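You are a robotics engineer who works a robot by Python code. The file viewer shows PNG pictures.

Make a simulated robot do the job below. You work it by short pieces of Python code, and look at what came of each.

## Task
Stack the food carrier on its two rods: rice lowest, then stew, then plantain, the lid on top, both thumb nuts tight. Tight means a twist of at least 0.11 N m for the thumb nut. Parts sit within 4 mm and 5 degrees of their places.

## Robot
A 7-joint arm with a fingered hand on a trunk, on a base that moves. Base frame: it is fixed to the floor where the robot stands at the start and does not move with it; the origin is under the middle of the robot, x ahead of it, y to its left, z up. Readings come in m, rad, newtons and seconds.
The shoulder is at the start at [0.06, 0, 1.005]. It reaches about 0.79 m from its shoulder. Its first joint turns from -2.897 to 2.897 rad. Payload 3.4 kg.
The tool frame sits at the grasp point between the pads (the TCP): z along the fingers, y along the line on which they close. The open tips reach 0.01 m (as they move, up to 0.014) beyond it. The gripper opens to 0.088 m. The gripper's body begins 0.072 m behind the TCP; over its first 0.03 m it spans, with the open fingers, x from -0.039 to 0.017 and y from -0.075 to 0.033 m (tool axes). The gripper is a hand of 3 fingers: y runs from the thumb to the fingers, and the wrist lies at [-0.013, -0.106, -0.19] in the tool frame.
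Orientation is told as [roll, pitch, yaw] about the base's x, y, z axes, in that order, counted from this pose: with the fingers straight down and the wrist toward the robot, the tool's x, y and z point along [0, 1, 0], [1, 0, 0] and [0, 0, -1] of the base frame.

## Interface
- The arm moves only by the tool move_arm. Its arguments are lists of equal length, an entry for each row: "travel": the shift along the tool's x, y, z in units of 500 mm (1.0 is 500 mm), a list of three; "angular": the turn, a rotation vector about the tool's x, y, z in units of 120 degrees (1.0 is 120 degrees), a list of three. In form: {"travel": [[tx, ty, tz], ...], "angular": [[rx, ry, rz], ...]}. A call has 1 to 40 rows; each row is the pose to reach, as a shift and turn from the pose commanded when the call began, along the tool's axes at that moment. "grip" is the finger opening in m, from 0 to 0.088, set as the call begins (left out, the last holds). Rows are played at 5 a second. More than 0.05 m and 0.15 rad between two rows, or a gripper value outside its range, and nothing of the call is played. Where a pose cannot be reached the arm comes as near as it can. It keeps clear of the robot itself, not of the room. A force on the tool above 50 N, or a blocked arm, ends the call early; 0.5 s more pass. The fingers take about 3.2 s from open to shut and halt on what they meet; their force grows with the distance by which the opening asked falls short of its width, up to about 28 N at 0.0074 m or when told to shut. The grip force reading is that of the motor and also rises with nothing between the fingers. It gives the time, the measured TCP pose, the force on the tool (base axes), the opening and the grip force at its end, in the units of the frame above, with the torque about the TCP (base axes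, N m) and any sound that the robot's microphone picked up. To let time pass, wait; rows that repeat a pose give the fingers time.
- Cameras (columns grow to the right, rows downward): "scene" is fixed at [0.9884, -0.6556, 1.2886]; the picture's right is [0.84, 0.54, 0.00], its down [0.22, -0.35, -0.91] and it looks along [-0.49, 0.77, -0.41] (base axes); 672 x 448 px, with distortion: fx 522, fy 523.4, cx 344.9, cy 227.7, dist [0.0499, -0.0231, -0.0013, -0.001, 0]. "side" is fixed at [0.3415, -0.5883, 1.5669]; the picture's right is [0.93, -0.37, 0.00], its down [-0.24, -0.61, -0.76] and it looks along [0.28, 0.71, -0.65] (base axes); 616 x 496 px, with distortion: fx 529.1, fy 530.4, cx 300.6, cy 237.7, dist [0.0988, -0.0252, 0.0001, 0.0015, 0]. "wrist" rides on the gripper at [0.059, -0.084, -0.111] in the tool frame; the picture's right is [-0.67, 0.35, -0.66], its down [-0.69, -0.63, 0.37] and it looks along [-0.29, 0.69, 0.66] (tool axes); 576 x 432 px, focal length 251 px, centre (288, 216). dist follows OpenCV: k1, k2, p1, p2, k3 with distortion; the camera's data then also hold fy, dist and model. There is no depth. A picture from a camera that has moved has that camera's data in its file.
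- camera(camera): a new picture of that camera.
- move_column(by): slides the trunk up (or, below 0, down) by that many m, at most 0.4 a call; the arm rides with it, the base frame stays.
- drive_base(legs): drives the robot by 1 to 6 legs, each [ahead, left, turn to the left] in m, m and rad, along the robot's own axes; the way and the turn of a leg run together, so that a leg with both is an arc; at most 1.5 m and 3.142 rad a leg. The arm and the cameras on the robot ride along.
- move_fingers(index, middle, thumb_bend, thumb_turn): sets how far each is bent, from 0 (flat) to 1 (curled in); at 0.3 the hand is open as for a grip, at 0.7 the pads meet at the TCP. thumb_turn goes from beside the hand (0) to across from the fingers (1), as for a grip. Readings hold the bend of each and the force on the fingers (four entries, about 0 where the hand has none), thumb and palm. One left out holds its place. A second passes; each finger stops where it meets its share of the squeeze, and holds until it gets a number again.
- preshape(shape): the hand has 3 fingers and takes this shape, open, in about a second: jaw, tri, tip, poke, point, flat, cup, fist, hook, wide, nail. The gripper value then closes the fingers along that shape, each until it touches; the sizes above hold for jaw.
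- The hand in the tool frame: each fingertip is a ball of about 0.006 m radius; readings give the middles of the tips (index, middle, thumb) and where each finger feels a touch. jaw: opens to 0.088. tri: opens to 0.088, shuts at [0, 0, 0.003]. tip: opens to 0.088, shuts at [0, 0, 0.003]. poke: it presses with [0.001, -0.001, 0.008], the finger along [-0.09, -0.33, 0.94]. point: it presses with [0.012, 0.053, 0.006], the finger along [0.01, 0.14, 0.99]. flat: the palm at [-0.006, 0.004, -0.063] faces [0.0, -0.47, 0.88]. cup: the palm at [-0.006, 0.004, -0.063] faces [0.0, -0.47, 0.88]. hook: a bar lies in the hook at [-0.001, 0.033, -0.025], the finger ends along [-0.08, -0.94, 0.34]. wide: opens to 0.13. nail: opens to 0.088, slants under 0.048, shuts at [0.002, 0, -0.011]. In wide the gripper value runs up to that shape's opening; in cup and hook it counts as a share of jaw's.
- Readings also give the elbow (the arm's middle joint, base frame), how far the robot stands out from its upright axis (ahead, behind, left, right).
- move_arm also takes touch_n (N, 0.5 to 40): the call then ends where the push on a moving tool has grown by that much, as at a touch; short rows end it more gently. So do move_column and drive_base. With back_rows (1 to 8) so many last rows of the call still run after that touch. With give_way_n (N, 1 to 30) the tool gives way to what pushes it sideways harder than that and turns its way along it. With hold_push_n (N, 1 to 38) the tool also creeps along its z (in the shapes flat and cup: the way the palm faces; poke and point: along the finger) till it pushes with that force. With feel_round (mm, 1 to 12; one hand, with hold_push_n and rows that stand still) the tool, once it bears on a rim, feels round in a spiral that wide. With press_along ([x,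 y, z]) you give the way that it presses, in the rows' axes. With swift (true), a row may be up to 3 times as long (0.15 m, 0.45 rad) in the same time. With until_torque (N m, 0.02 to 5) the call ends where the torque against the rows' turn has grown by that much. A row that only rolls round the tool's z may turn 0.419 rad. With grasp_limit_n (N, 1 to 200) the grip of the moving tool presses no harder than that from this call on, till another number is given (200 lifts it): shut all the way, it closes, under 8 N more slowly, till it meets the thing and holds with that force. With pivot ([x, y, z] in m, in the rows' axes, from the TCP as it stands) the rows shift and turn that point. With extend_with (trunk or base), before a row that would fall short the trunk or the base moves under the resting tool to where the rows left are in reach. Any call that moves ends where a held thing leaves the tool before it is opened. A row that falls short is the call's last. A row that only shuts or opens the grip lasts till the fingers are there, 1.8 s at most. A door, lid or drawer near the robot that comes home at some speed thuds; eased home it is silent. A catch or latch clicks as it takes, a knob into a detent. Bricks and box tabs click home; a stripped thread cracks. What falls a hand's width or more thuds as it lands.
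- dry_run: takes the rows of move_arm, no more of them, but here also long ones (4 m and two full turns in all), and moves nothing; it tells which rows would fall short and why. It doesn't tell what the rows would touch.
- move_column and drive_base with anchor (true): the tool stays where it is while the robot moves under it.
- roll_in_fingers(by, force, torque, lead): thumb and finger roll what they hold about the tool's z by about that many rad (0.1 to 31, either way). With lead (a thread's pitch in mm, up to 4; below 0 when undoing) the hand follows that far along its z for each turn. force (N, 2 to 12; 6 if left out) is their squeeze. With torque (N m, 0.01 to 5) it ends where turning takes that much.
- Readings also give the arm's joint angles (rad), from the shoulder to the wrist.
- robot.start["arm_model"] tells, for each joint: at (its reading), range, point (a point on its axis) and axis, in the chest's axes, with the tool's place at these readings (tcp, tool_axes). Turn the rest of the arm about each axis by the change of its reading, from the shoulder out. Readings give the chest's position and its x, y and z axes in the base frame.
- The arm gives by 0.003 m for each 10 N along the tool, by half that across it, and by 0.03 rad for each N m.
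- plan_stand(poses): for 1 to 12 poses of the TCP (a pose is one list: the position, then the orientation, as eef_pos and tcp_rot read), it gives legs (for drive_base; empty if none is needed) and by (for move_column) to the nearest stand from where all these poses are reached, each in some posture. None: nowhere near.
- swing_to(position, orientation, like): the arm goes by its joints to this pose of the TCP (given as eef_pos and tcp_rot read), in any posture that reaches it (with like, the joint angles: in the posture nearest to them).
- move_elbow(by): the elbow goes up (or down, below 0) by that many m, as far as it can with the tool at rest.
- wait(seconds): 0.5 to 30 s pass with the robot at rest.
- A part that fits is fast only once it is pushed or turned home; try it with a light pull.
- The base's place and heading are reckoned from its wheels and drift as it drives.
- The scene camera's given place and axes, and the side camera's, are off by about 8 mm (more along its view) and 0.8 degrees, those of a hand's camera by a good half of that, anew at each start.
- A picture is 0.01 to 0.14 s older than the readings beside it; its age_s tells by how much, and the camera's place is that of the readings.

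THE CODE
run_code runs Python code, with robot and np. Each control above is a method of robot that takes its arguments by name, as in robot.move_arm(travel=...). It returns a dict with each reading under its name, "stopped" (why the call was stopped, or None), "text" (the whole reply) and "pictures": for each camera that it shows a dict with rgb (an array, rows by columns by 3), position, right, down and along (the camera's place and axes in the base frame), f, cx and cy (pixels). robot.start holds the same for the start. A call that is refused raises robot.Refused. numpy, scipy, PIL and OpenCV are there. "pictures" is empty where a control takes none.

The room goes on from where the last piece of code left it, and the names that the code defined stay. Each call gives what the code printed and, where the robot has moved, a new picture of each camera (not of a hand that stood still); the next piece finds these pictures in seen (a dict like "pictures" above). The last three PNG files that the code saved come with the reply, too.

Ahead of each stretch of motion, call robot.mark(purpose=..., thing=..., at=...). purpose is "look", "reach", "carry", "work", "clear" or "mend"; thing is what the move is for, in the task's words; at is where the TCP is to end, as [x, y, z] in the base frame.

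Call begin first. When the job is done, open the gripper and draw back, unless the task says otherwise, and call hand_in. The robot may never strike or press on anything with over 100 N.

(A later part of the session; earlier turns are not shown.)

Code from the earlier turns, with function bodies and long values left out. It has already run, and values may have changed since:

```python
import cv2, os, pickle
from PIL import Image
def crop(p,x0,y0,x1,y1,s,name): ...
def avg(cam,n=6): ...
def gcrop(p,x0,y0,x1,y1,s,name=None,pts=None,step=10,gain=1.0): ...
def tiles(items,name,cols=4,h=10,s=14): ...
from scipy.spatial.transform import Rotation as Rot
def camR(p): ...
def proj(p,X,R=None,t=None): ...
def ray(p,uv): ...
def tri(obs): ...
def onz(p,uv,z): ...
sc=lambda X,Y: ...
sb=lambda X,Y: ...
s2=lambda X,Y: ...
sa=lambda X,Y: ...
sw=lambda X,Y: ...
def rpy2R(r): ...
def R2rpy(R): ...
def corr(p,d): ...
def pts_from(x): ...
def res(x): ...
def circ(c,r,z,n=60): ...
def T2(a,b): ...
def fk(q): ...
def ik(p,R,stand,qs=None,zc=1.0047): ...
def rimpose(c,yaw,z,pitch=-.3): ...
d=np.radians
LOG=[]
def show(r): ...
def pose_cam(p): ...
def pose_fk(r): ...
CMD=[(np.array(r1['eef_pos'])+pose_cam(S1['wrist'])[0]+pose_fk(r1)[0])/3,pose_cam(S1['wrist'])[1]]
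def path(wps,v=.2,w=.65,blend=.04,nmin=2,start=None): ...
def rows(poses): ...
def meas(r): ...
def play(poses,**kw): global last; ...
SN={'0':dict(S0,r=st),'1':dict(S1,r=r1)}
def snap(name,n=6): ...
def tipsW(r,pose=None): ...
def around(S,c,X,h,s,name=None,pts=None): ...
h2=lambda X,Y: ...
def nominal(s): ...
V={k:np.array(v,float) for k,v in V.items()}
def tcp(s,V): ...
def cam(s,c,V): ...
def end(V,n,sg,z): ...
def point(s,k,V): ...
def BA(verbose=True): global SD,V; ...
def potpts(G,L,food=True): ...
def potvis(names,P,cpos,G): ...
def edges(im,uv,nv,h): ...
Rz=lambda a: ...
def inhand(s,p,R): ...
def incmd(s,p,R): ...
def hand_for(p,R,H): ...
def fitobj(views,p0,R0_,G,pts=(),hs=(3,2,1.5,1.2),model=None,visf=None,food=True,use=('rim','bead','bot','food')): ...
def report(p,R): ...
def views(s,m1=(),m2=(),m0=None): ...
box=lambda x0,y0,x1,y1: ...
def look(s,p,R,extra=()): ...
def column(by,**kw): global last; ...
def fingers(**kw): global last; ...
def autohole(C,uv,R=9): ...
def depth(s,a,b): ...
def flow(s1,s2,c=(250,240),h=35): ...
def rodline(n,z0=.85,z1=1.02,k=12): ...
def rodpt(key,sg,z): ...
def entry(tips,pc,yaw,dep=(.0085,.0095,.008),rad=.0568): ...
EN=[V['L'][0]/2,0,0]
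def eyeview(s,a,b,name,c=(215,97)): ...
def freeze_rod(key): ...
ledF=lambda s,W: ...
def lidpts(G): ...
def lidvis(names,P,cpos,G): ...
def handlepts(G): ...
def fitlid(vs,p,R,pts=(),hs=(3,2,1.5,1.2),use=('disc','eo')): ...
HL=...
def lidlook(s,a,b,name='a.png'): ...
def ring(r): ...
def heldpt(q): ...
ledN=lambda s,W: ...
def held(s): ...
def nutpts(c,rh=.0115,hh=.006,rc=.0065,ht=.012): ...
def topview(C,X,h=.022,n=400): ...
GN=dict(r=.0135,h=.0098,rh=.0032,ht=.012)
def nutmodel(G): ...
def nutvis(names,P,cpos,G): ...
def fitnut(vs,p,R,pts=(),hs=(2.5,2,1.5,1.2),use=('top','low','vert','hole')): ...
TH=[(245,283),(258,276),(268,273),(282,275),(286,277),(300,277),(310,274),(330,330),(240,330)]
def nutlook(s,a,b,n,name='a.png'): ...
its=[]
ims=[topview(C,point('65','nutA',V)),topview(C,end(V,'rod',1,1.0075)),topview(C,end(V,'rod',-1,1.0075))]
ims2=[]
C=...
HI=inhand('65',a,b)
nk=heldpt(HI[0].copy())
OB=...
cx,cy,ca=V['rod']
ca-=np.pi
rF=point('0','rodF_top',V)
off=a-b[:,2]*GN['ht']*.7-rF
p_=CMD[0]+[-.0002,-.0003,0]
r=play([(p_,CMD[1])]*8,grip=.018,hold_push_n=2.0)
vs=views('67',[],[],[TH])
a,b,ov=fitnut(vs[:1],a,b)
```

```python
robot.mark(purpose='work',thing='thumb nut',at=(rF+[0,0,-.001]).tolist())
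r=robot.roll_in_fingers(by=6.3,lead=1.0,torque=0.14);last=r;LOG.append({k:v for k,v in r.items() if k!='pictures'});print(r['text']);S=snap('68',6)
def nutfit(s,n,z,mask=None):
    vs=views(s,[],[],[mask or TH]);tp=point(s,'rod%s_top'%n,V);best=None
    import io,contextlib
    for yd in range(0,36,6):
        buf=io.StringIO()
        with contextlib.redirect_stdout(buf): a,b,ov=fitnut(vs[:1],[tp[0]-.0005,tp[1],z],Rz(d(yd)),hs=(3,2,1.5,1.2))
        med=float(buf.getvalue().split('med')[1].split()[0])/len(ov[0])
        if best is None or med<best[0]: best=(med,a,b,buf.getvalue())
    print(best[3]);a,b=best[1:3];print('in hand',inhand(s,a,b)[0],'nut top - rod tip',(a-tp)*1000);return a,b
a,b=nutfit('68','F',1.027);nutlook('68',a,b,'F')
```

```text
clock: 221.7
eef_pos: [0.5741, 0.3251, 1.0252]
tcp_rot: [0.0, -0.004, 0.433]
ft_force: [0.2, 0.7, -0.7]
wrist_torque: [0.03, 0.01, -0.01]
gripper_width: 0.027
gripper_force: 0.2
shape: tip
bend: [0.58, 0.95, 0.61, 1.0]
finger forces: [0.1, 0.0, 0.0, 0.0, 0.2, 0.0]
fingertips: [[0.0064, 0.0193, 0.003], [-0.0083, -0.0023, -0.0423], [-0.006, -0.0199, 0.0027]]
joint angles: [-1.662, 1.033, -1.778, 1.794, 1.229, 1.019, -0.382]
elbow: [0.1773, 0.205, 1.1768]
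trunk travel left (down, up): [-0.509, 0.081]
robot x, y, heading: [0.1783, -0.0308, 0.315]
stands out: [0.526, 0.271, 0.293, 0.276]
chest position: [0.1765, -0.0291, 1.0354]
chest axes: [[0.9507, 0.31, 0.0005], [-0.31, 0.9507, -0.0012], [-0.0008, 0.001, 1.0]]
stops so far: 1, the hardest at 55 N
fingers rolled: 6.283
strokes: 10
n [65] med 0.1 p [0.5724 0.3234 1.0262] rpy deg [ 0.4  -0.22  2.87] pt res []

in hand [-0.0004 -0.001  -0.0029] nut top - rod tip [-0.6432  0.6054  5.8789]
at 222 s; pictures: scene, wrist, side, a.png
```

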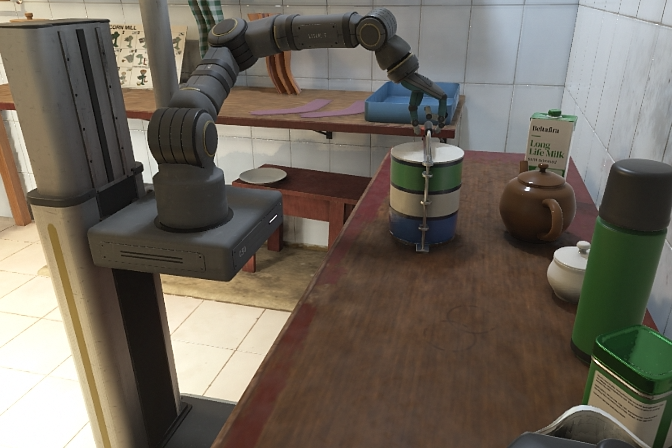

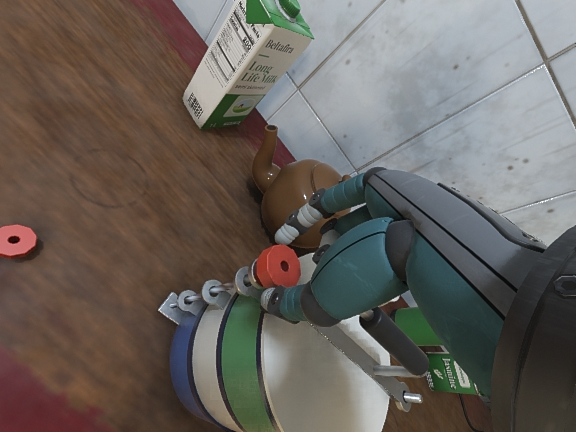

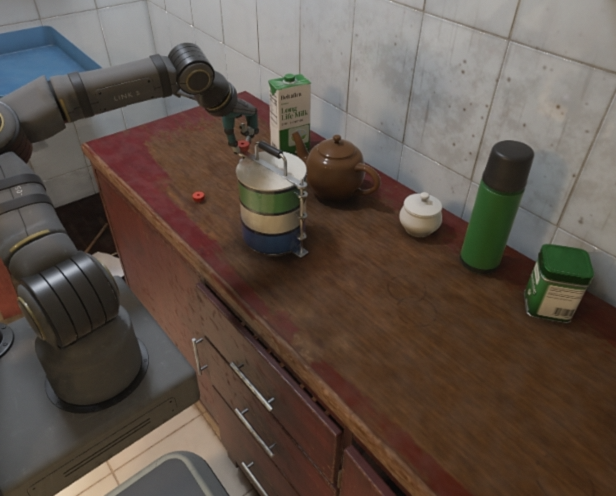

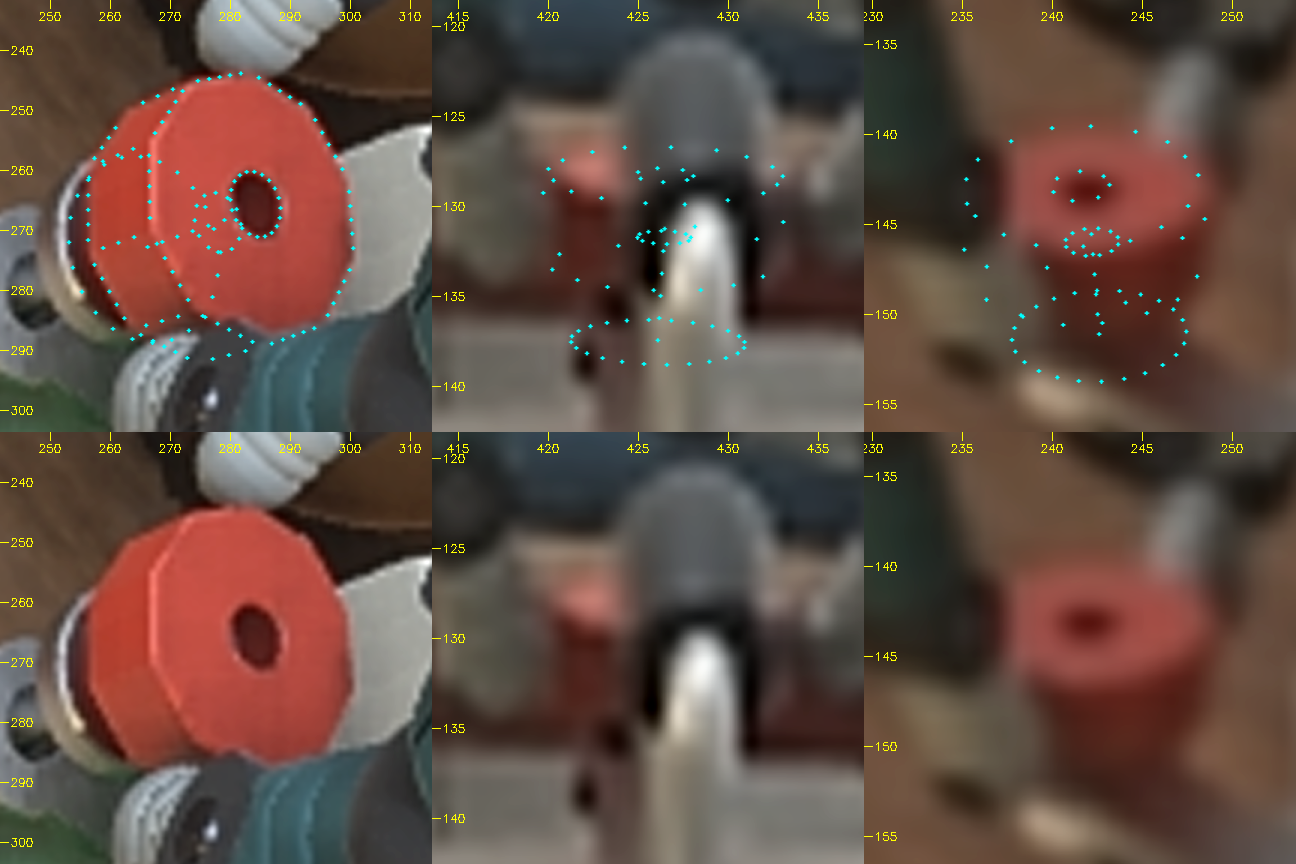

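```python
def roll(**kw):
    global last
    r=robot.roll_in_fingers(**kw);last=r;LOG.append({k:v for k,v in r.items() if k!='pictures'})
    print('\n'.join(l for l in r['text'].split('\n') if not l.startswith(('elbow','trunk','robot x','stands','chest','joint'))));print('stopped',r['stopped']);return r
r=roll(by=18.8,lead=1.0,torque=0.14);S=snap('69',6)
a,b=nutfit('69','F',1.0235);nutlook('69',a,b,'F')
Image.fromarray(np.hstack([gcrop(SN[s]['scene'],385,110,470,185,7) for s in('68','69')])).save('b.png')
Image.fromarray(np.hstack([gcrop(SN[s]['wrist'],375,370,440,425,9) for s in('68','69')])).save('c.png')
```

```text
clock: 287.2
eef_pos: [0.5757, 0.3246, 1.0201]
tcp_rot: [0.005, -0.008, -0.571]
ft_force: [0.5, -0.2, -0.3]
mean force: [0.33, -0.16, -0.35]
wrist_torque: [-0.01, -0.01, -0.02]
gripper_width: 0.0289
gripper_force: 0.0
shape: tip
bend: [0.56, 0.93, 0.57, 1.0]
finger forces: [0.0, 0.0, 0.0, 0.1, 0.0, 0.1]
fingertips: [[0.0012, 0.0208, 0.0043], [-0.0066, -0.0027, -0.0402], [-0.0007, -0.0209, 0.0016]]
stops so far: 1, the hardest at 55 N
fingers rolled: 16.773
strokes: 26
stopped: the twist at the wrist rose to the torque asked for
stopped the twist at the wrist rose to the torque asked for
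n [62] med 0.08 p [0.5725 0.3246 1.0244] rpy deg [ 1.1   0.41 13.94] pt res []

in hand [-0.0016 -0.0015 -0.0045] nut top - rod tip [-0.5195  1.8386  4.1419]
at 287 s; pictures: scene, wrist, side, a.png, b.png, c.png
```

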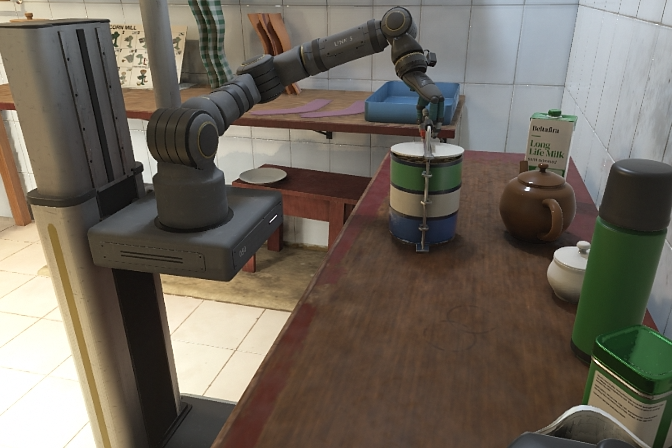

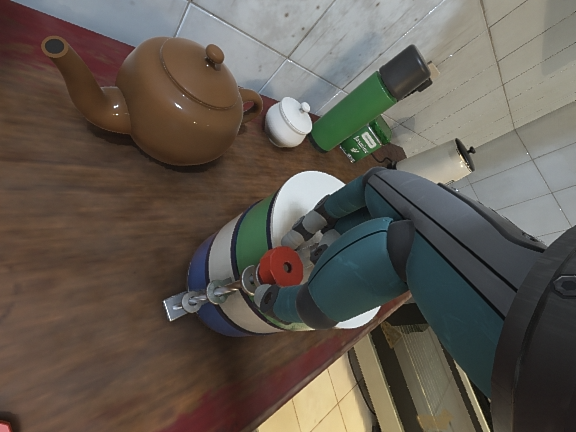

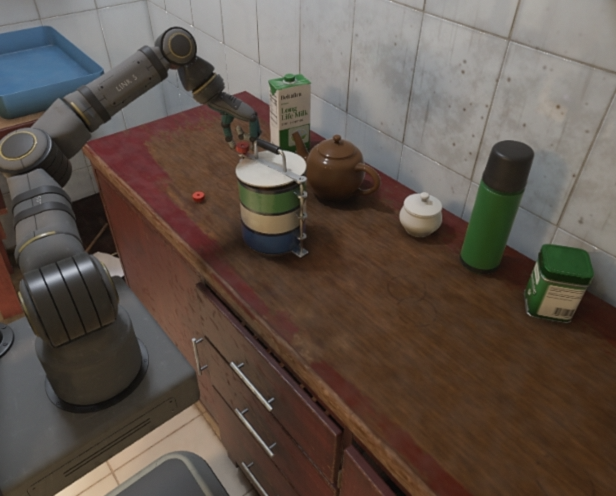

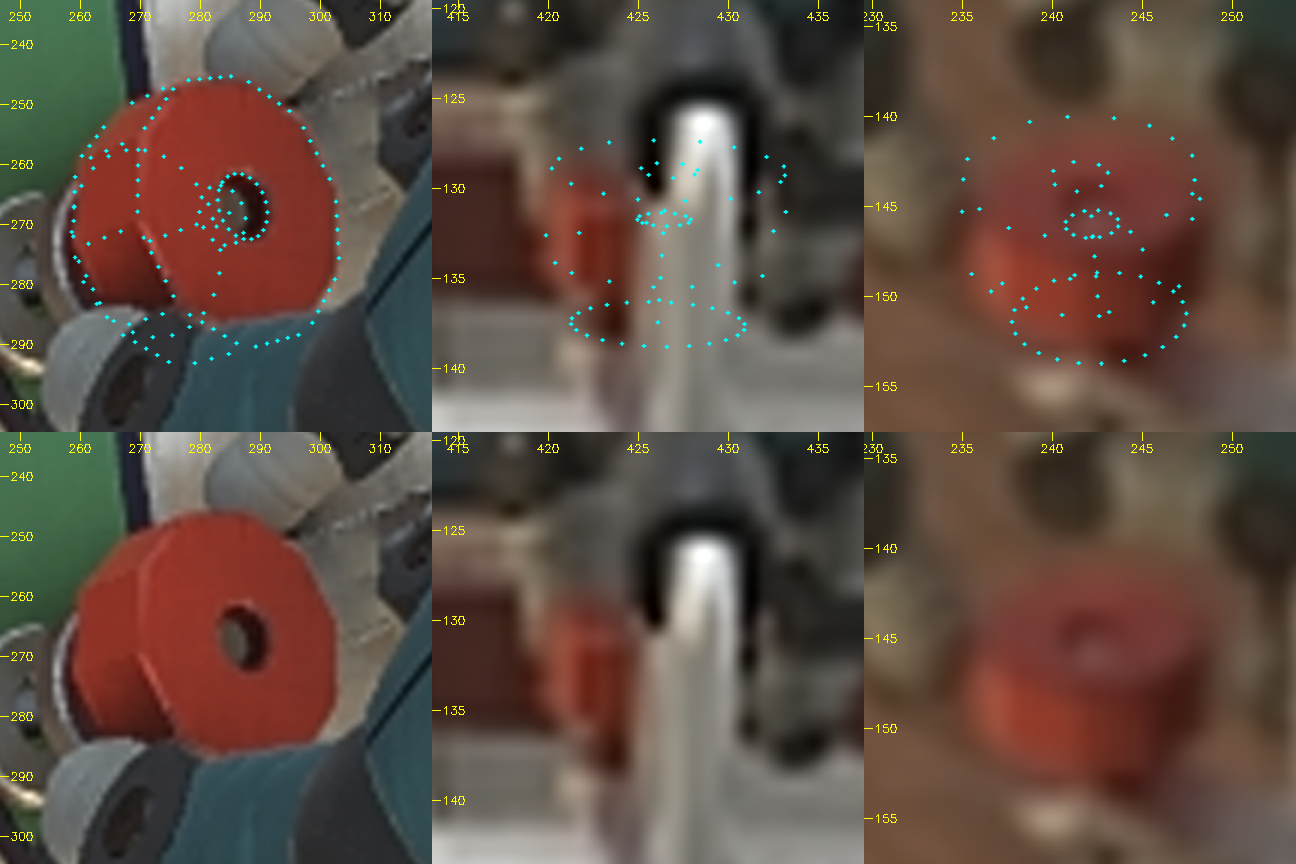

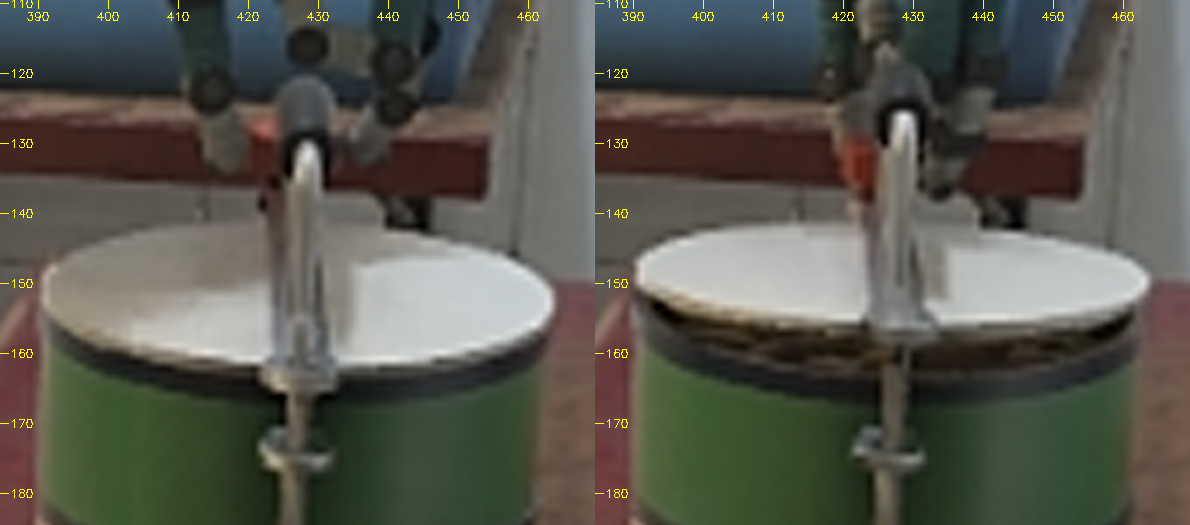

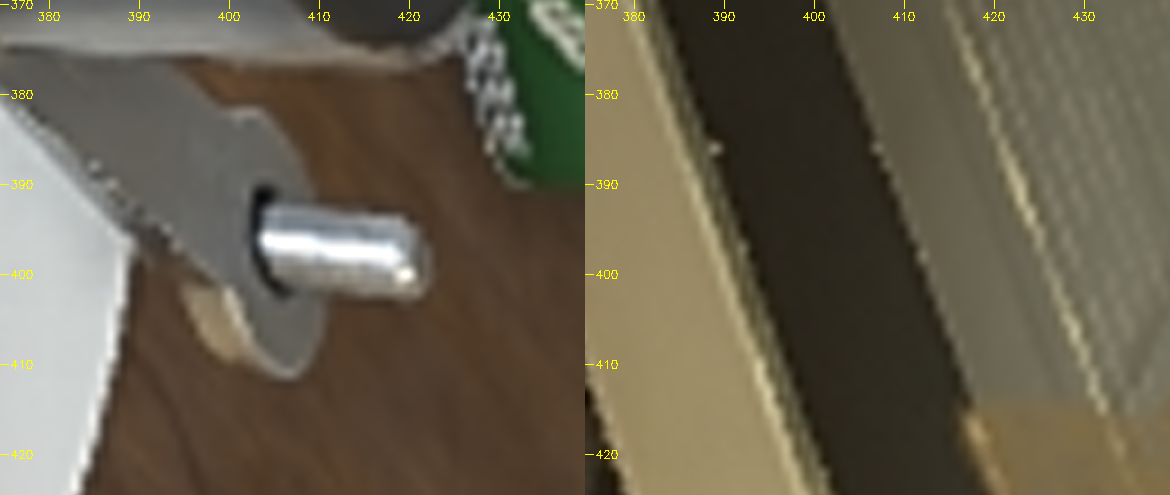

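```python
vs=views('69',[box(415,90,445,142)],[box(215,110,270,160)],[HL])
a,b,ov=fitlid(vs[1:],[cx,cy,1.013],Rz(ca)@Rot.from_euler('y',-4.3,degrees=True).as_matrix(),pts=[(1,EN,(301.5,179),1)],hs=(3,2,1.5,1.2));report(a,b)
gcrop(vs[1][0],380,95,475,190,10,'a.png',pts=ov[0]);gcrop(vs[2][0],205,100,320,205,9,'b.png',pts=ov[1],gain=1.2);gcrop(vs[0][0],150,150,400,350,4.5,'c.png',gain=1.4,step=20,pts=proj(vs[0][0],rodline('F',V['zb'][0],1.0205,20)))
v0=views('64',[box(415,90,445,142)],[box(215,110,262,160)],[HL])
a_,b_,ov=fitlid(v0[1:],[cx,cy,1.0075],Rz(ca),hs=(3,2,1.5,1.2));report(a_,b_)
```

```text
n [114, 91] med 0.18 p [0.6067 0.2472 1.0132] rpy deg [  0.82  -4.   -64.18] pt res [[-0.15, -0.41]]
N eyelet - rod tip mm [-0.22  0.58 -1.34]
F eyelet - rod tip mm [ -2.41  -0.91 -12.94]
n [115, 95] med 0.1 p [0.6075 0.2473 1.0082] rpy deg [  0.33   0.39 -65.16] pt res []
N eyelet - rod tip mm [ -0.62  -0.09 -12.64]
F eyelet - rod tip mm [ -0.41   0.01 -11.52]
at 287 s; pictures: a.png, b.png, c.png
```

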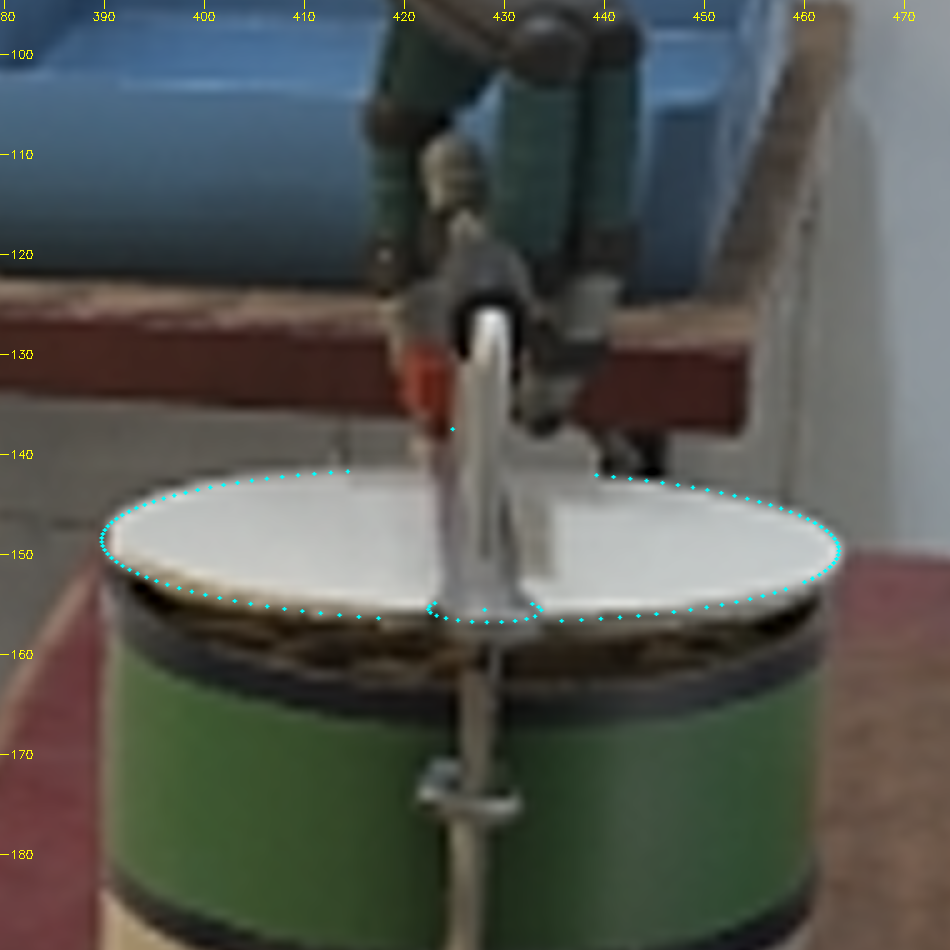

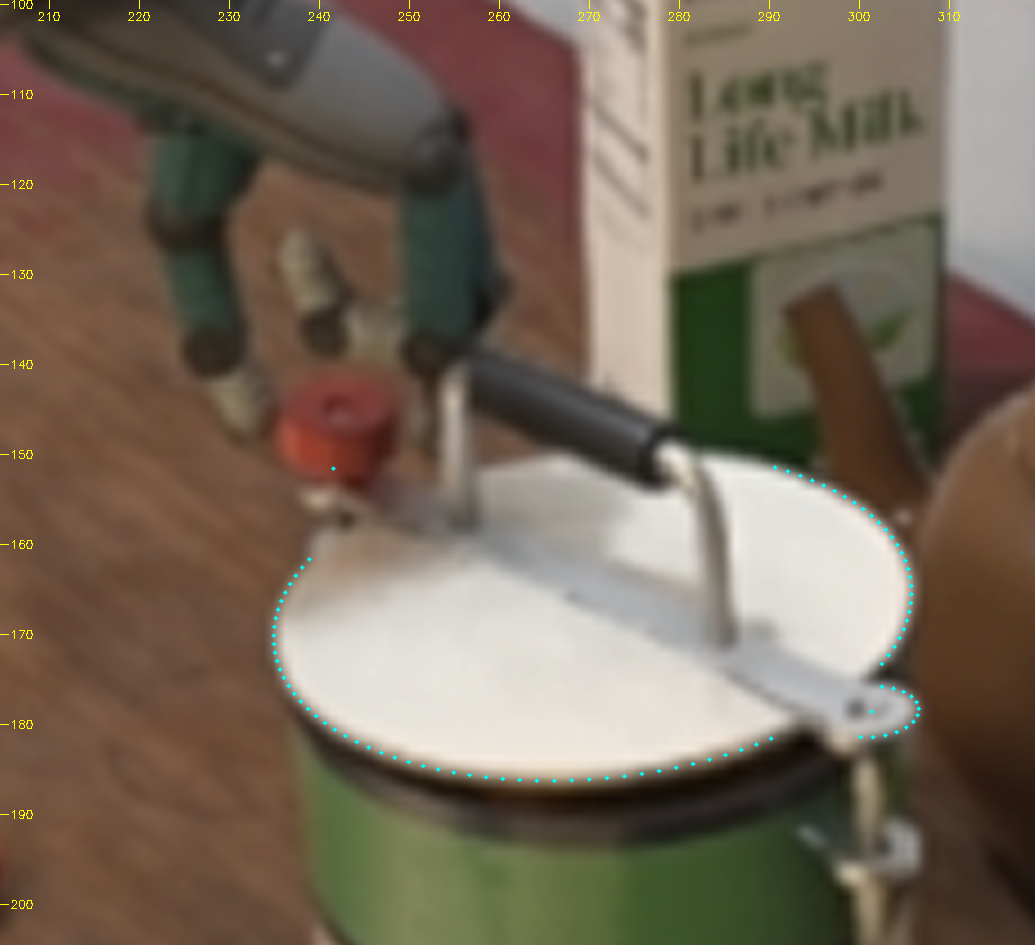

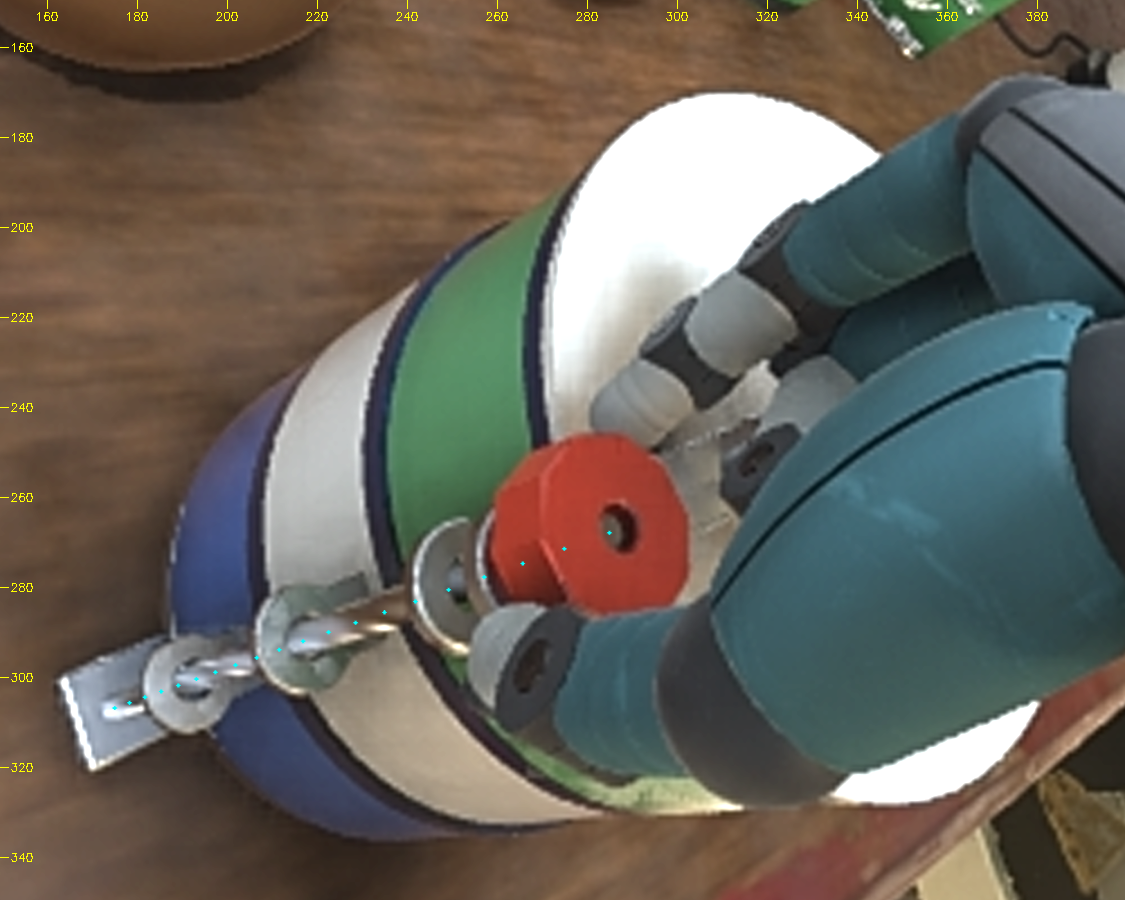

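```python
CMD[0],CMD[1]=tcp('69',V);print(CMD[0],R2rpy(CMD[1]))
y0=R2rpy(CMD[1])[2];pF=np.array([rF[0]+.0005,rF[1]+.0001,1.0205])
turn=lambda p,y0,y1,w=.55:path([(p,rpy2R([0,0,y1]))],w=w,start=(p,rpy2R([0,0,y0])))
t=robot.dry_run(**rows(turn(pF,y0,1.0)))['text'];print(t)
robot.mark(purpose='mend',thing='thumb nut',at=pF.tolist())
r=play([((CMD[0]+pF)/2,rpy2R([0,0,y0])),(pF,rpy2R([0,0,y0]))])
r=play([(pF,rpy2R([0,0,y0]))],grip=.015);print(r['fingertips'])
if t.startswith('every row') and r['stopped'] is None and np.linalg.norm(r['mean force'])<4:
    r=play(turn(pF,y0,1.0));print(r['fingertips'])
S=snap('70',6)
def lidtilt(s,t0=0,m1=box(415,90,445,142),m2=box(215,110,270,160)):
    vs=views(s,[m1],[m2],[HL])
    a,b,ov=fitlid(vs[1:],[cx,cy,1.008+.069*np.sin(d(abs(t0)))],Rz(ca)@Rot.from_euler('y',-t0,degrees=True).as_matrix(),hs=(4,3,2,1.5,1.2));report(a,b)
    Image.fromarray(np.hstack([gcrop(vs[1][0],380,95,475,190,7,pts=ov[0]),gcrop(vs[2][0],220,110,315,205,7,pts=ov[1],gain=1.2)])).save('b.png');return a,b
lidtilt('70',1.5)
```

```text
[0.5746 0.3251 1.0199] [ 0.0051 -0.0077 -0.5706]
every row is in reach
fingertips at the last pose, as now bent (base frame): [[0.584, 0.34, 1.016], [0.578, 0.317, 1.06], [0.563, 0.305, 1.018]]
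stopped None; clock 288.0; eef_pos [0.5745, 0.3221, 1.0196]; tcp_rot [-0.002, 0.001, -0.571]; ft_force [0.5, -0.4, 0.4]; wrist_torque [0.01, -0.02, -0.01]; gripper_width 0.0292; gripper_force 0.0; bend [0.56, 0.93, 0.57, 1.0]; finger forces [0.0, 0.1, 0.0, 0.0, 0.0, 0.1]; joint angles [-1.475, 1.333, -1.859, 1.393, 0.885, 1.468, 0.845]; chest position [0.1766, -0.029, 1.0354]; {"joints allow a turn about the tool's z of": [0.698, -3.316], 'stops so far': '1, the hardest at 55 N'}
cmd [0.5735 0.3229 1.0205] [ 0.      0.     -0.5706] fk [0.5732 0.3225 1.0198] 
stopped None; clock 289.2; eef_pos [0.5747, 0.3224, 1.0194]; tcp_rot [-0.001, 0.002, -0.57]; ft_force [0.3, 0.6, 0.3]; wrist_torque [-0.02, -0.02, 0.07]; gripper_width 0.0177; gripper_force 16.7; bend [0.61, 0.97, 0.6, 1.0]; finger forces [19.5, 0.0, 0.0, 0.1, 19.2, 0.0]; joint angles [-1.475, 1.333, -1.859, 1.395, 0.885, 1.468, 0.845]; chest position [0.1767, -0.0288, 1.0354]; {'mean force': [0.18, 0.36, 0.24], 'touch': [[-0.001, 0.0122, 0.0034], None, [-0.0002, -0.0132, 0.002]], "joints allow a turn about the tool's z of": [0.698, -3.316], 'stops so far': '1, the hardest at 55 N'}
cmd [0.5735 0.3229 1.0205] [ 0.      0.     -0.5706] fk [0.5734 0.322  1.0195] 
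[[-0.0001, 0.015, 0.004], [-0.0066, -0.0028, -0.0446], [-0.0011, -0.0162, 0.0016]]
stopped None; clock 293.2; eef_pos [0.5734, 0.3242, 1.0193]; tcp_rot [-0.001, 0.001, 0.999]; ft_force [-1.1, 2.7, 1.3]; wrist_torque [-0.01, 0.0, 0.01]; gripper_width 0.0184; gripper_force 18.8; bend [0.61, 1.0, 0.61, 1.0]; finger forces [20.2, 0.1, 0.0, 0.1, 19.0, 0.1]; joint angles [-1.522, 0.648, -1.524, 1.778, 1.222, 0.984, -1.045]; chest position [0.1762, -0.0288, 1.0353]; {'touch': [[-0.0003, 0.0129, 0.0028], None, [-0.001, -0.0131, 0.0022]], "joints allow a turn about the tool's z of": [2.269, -1.745], 'stops so far': '1, the hardest at 55 N'}
cmd [0.5735 0.3229 1.0205] [0. 0. 1.] fk [0.5728 0.3233 1.0193] 
[[-0.0001, 0.015, 0.004], [-0.0072, -0.0018, -0.0489], [-0.0016, -0.0164, 0.0016]]
n [107, 92] med 0.17 p [0.6076 0.2479 1.0098] rpy deg [  0.96  -0.91 -64.58] pt res []
N eyelet - rod tip mm [ 0.18  0.86 -9.18]
F eyelet - rod tip mm [ -1.12   0.22 -11.83]
at 293 s; pictures: scene, wrist, side, b.png
```

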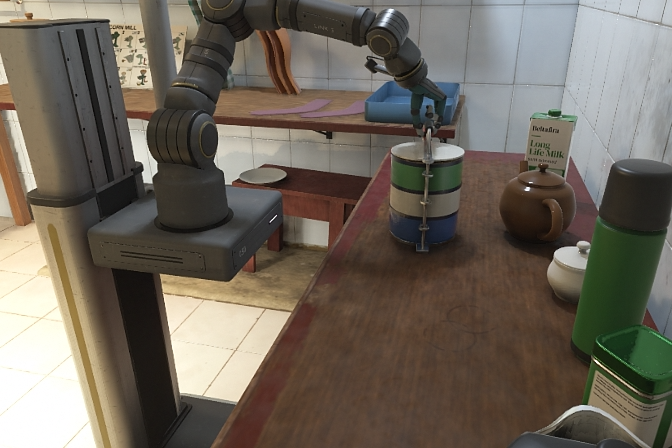

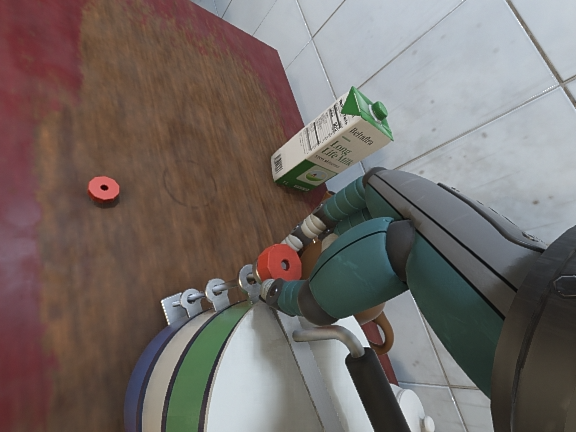

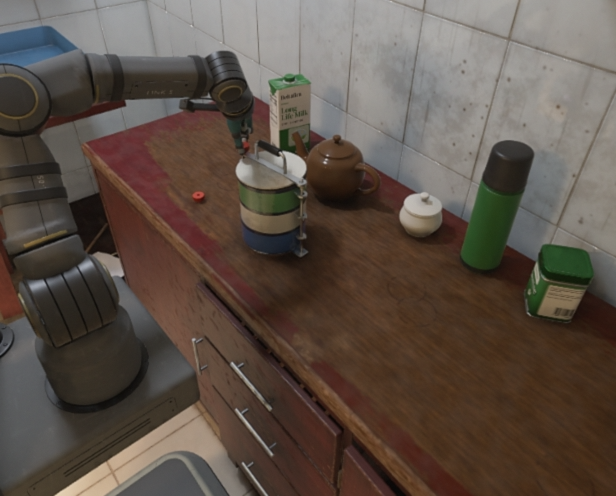

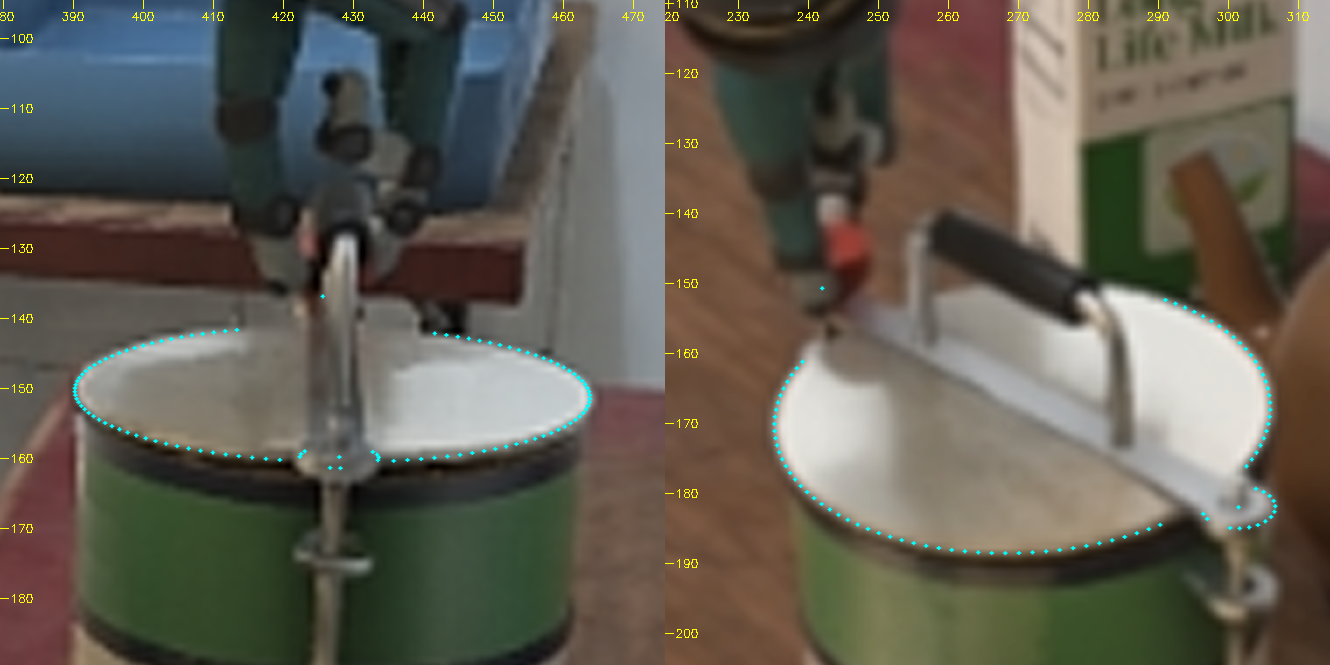

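```python
r=roll(by=-0.8);S=snap('71',6);lidtilt('71',0)
C=cam('71','wrist',V);Image.fromarray(np.hstack([topview(C,point('71','nutA',V)),topview(cam('68','wrist',V),point('71','nutA',V)),topview(C,rF+[0,0,.003])])).save('a.png')
```

```text
clock: 300.1
eef_pos: [0.5745, 0.3227, 1.0187]
tcp_rot: [-0.001, 0.001, 0.998]
ft_force: [1.0, 0.6, -0.5]
wrist_torque: [-0.02, 0.01, -0.01]
gripper_width: 0.0264
gripper_force: 0.0
shape: tip
bend: [0.57, 0.96, 0.58, 1.0]
finger forces: [0.0, 0.0, 0.1, 0.1, 0.0, 0.0]
fingertips: [[0.001, 0.0202, 0.0037], [-0.0069, -0.0031, -0.0428], [-0.0031, -0.0196, 0.0015]]
stops so far: 1, the hardest at 55 N
fingers rolled: -0.698
strokes: 3
stopped: it turns too hard, or the strokes slip, at about 0.06 N m
stopped it turns too hard, or the strokes slip, at about 0.06 N m
n [105, 90] med 0.18 p [0.6078 0.2475 1.0105] rpy deg [  0.97  -1.15 -66.05] pt res []
N eyelet - rod tip mm [-1.5  -0.43 -8.15]
F eyelet - rod tip mm [  1.09   0.71 -11.49]
at 300 s; pictures: scene, wrist, side, b.png, a.png
```

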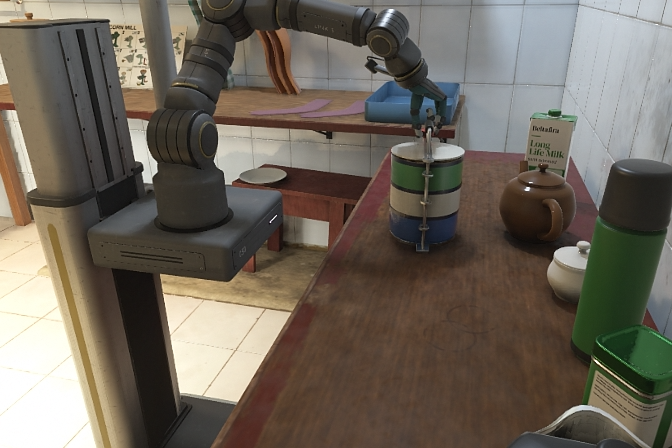

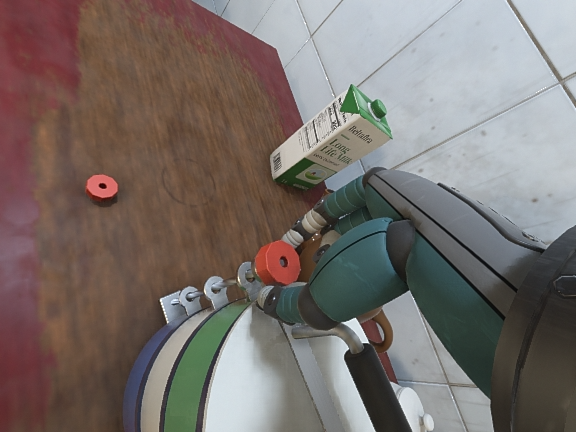

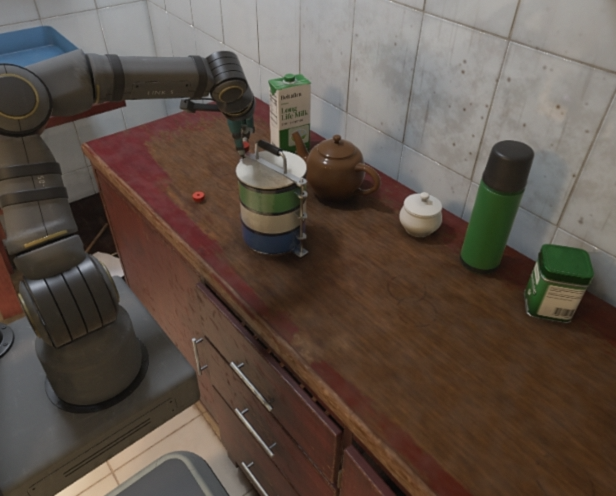

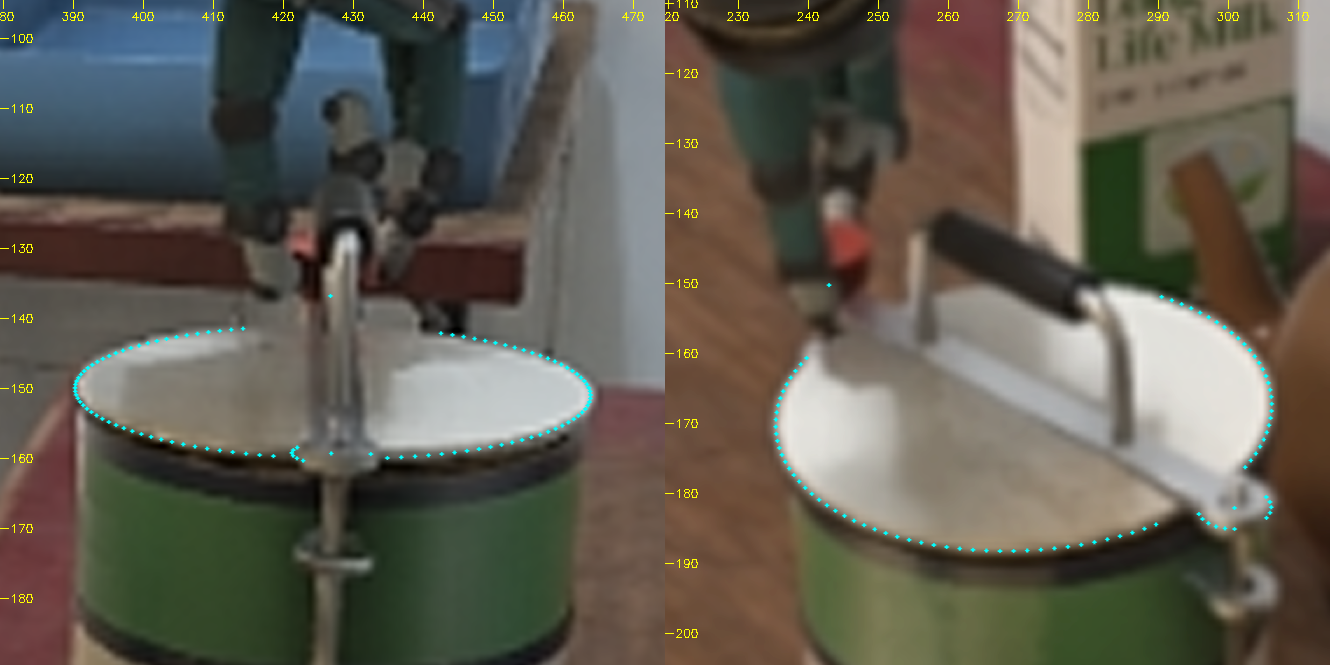

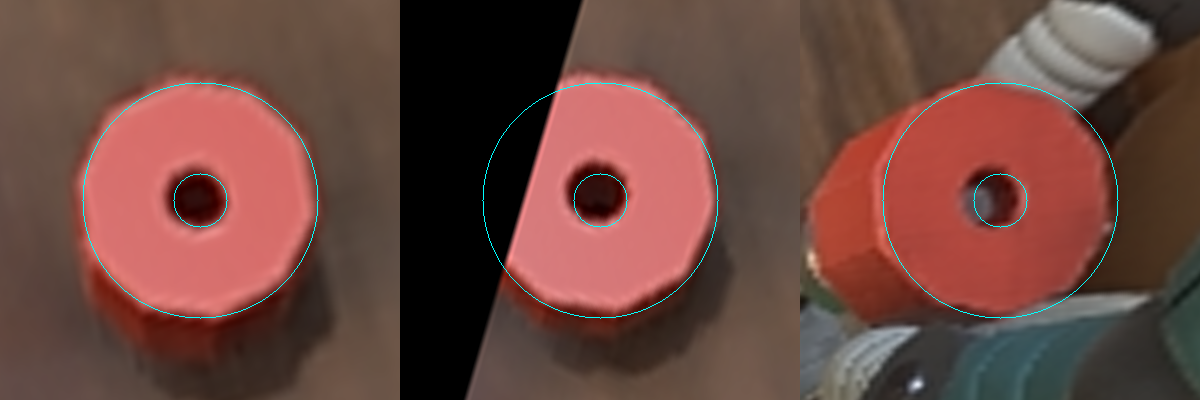

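```python
for s in('69','70','71'): a,b=nutfit(s,'F',1.023)
ims=[]
for c,x0,y0 in(('scene',416,150),('side',290,172)):
    ims.append(np.hstack([gcrop(SN[s][c],x0,y0,x0+22,y0+20,14,gain=1.3,step=5) for s in('64','60','70','71')]))
Image.fromarray(np.vstack(ims)).save('a.png')
Image.fromarray(np.hstack([gcrop(SN[s]['wrist'],225,225,375,375,4.3,gain=1.3,step=20) for s in('70','71')])).save('b.png')
```

```text
n [66] med 0.08 p [0.5727 0.324  1.0238] rpy deg [ 0.76  0.08 12.54] pt res []

in hand [-0.0019 -0.001  -0.0039] nut top - rod tip [-0.2888  1.2697  3.4782]
n [69] med 0.08 p [0.5725 0.3227 1.0229] rpy deg [-0.06 -0.01 29.13] pt res []

in hand [-0.0003 -0.0004 -0.0035] nut top - rod tip [-0.5529 -0.0583  2.5834]
n [76] med 0.09 p [0.572  0.323  1.0233] rpy deg [-0.47  0.29 41.27] pt res []

in hand [ 0.0019 -0.     -0.004 ] nut top - rod tip [-1.0305  0.1793  2.9677]
at 300 s; pictures: a.png, b.png
```

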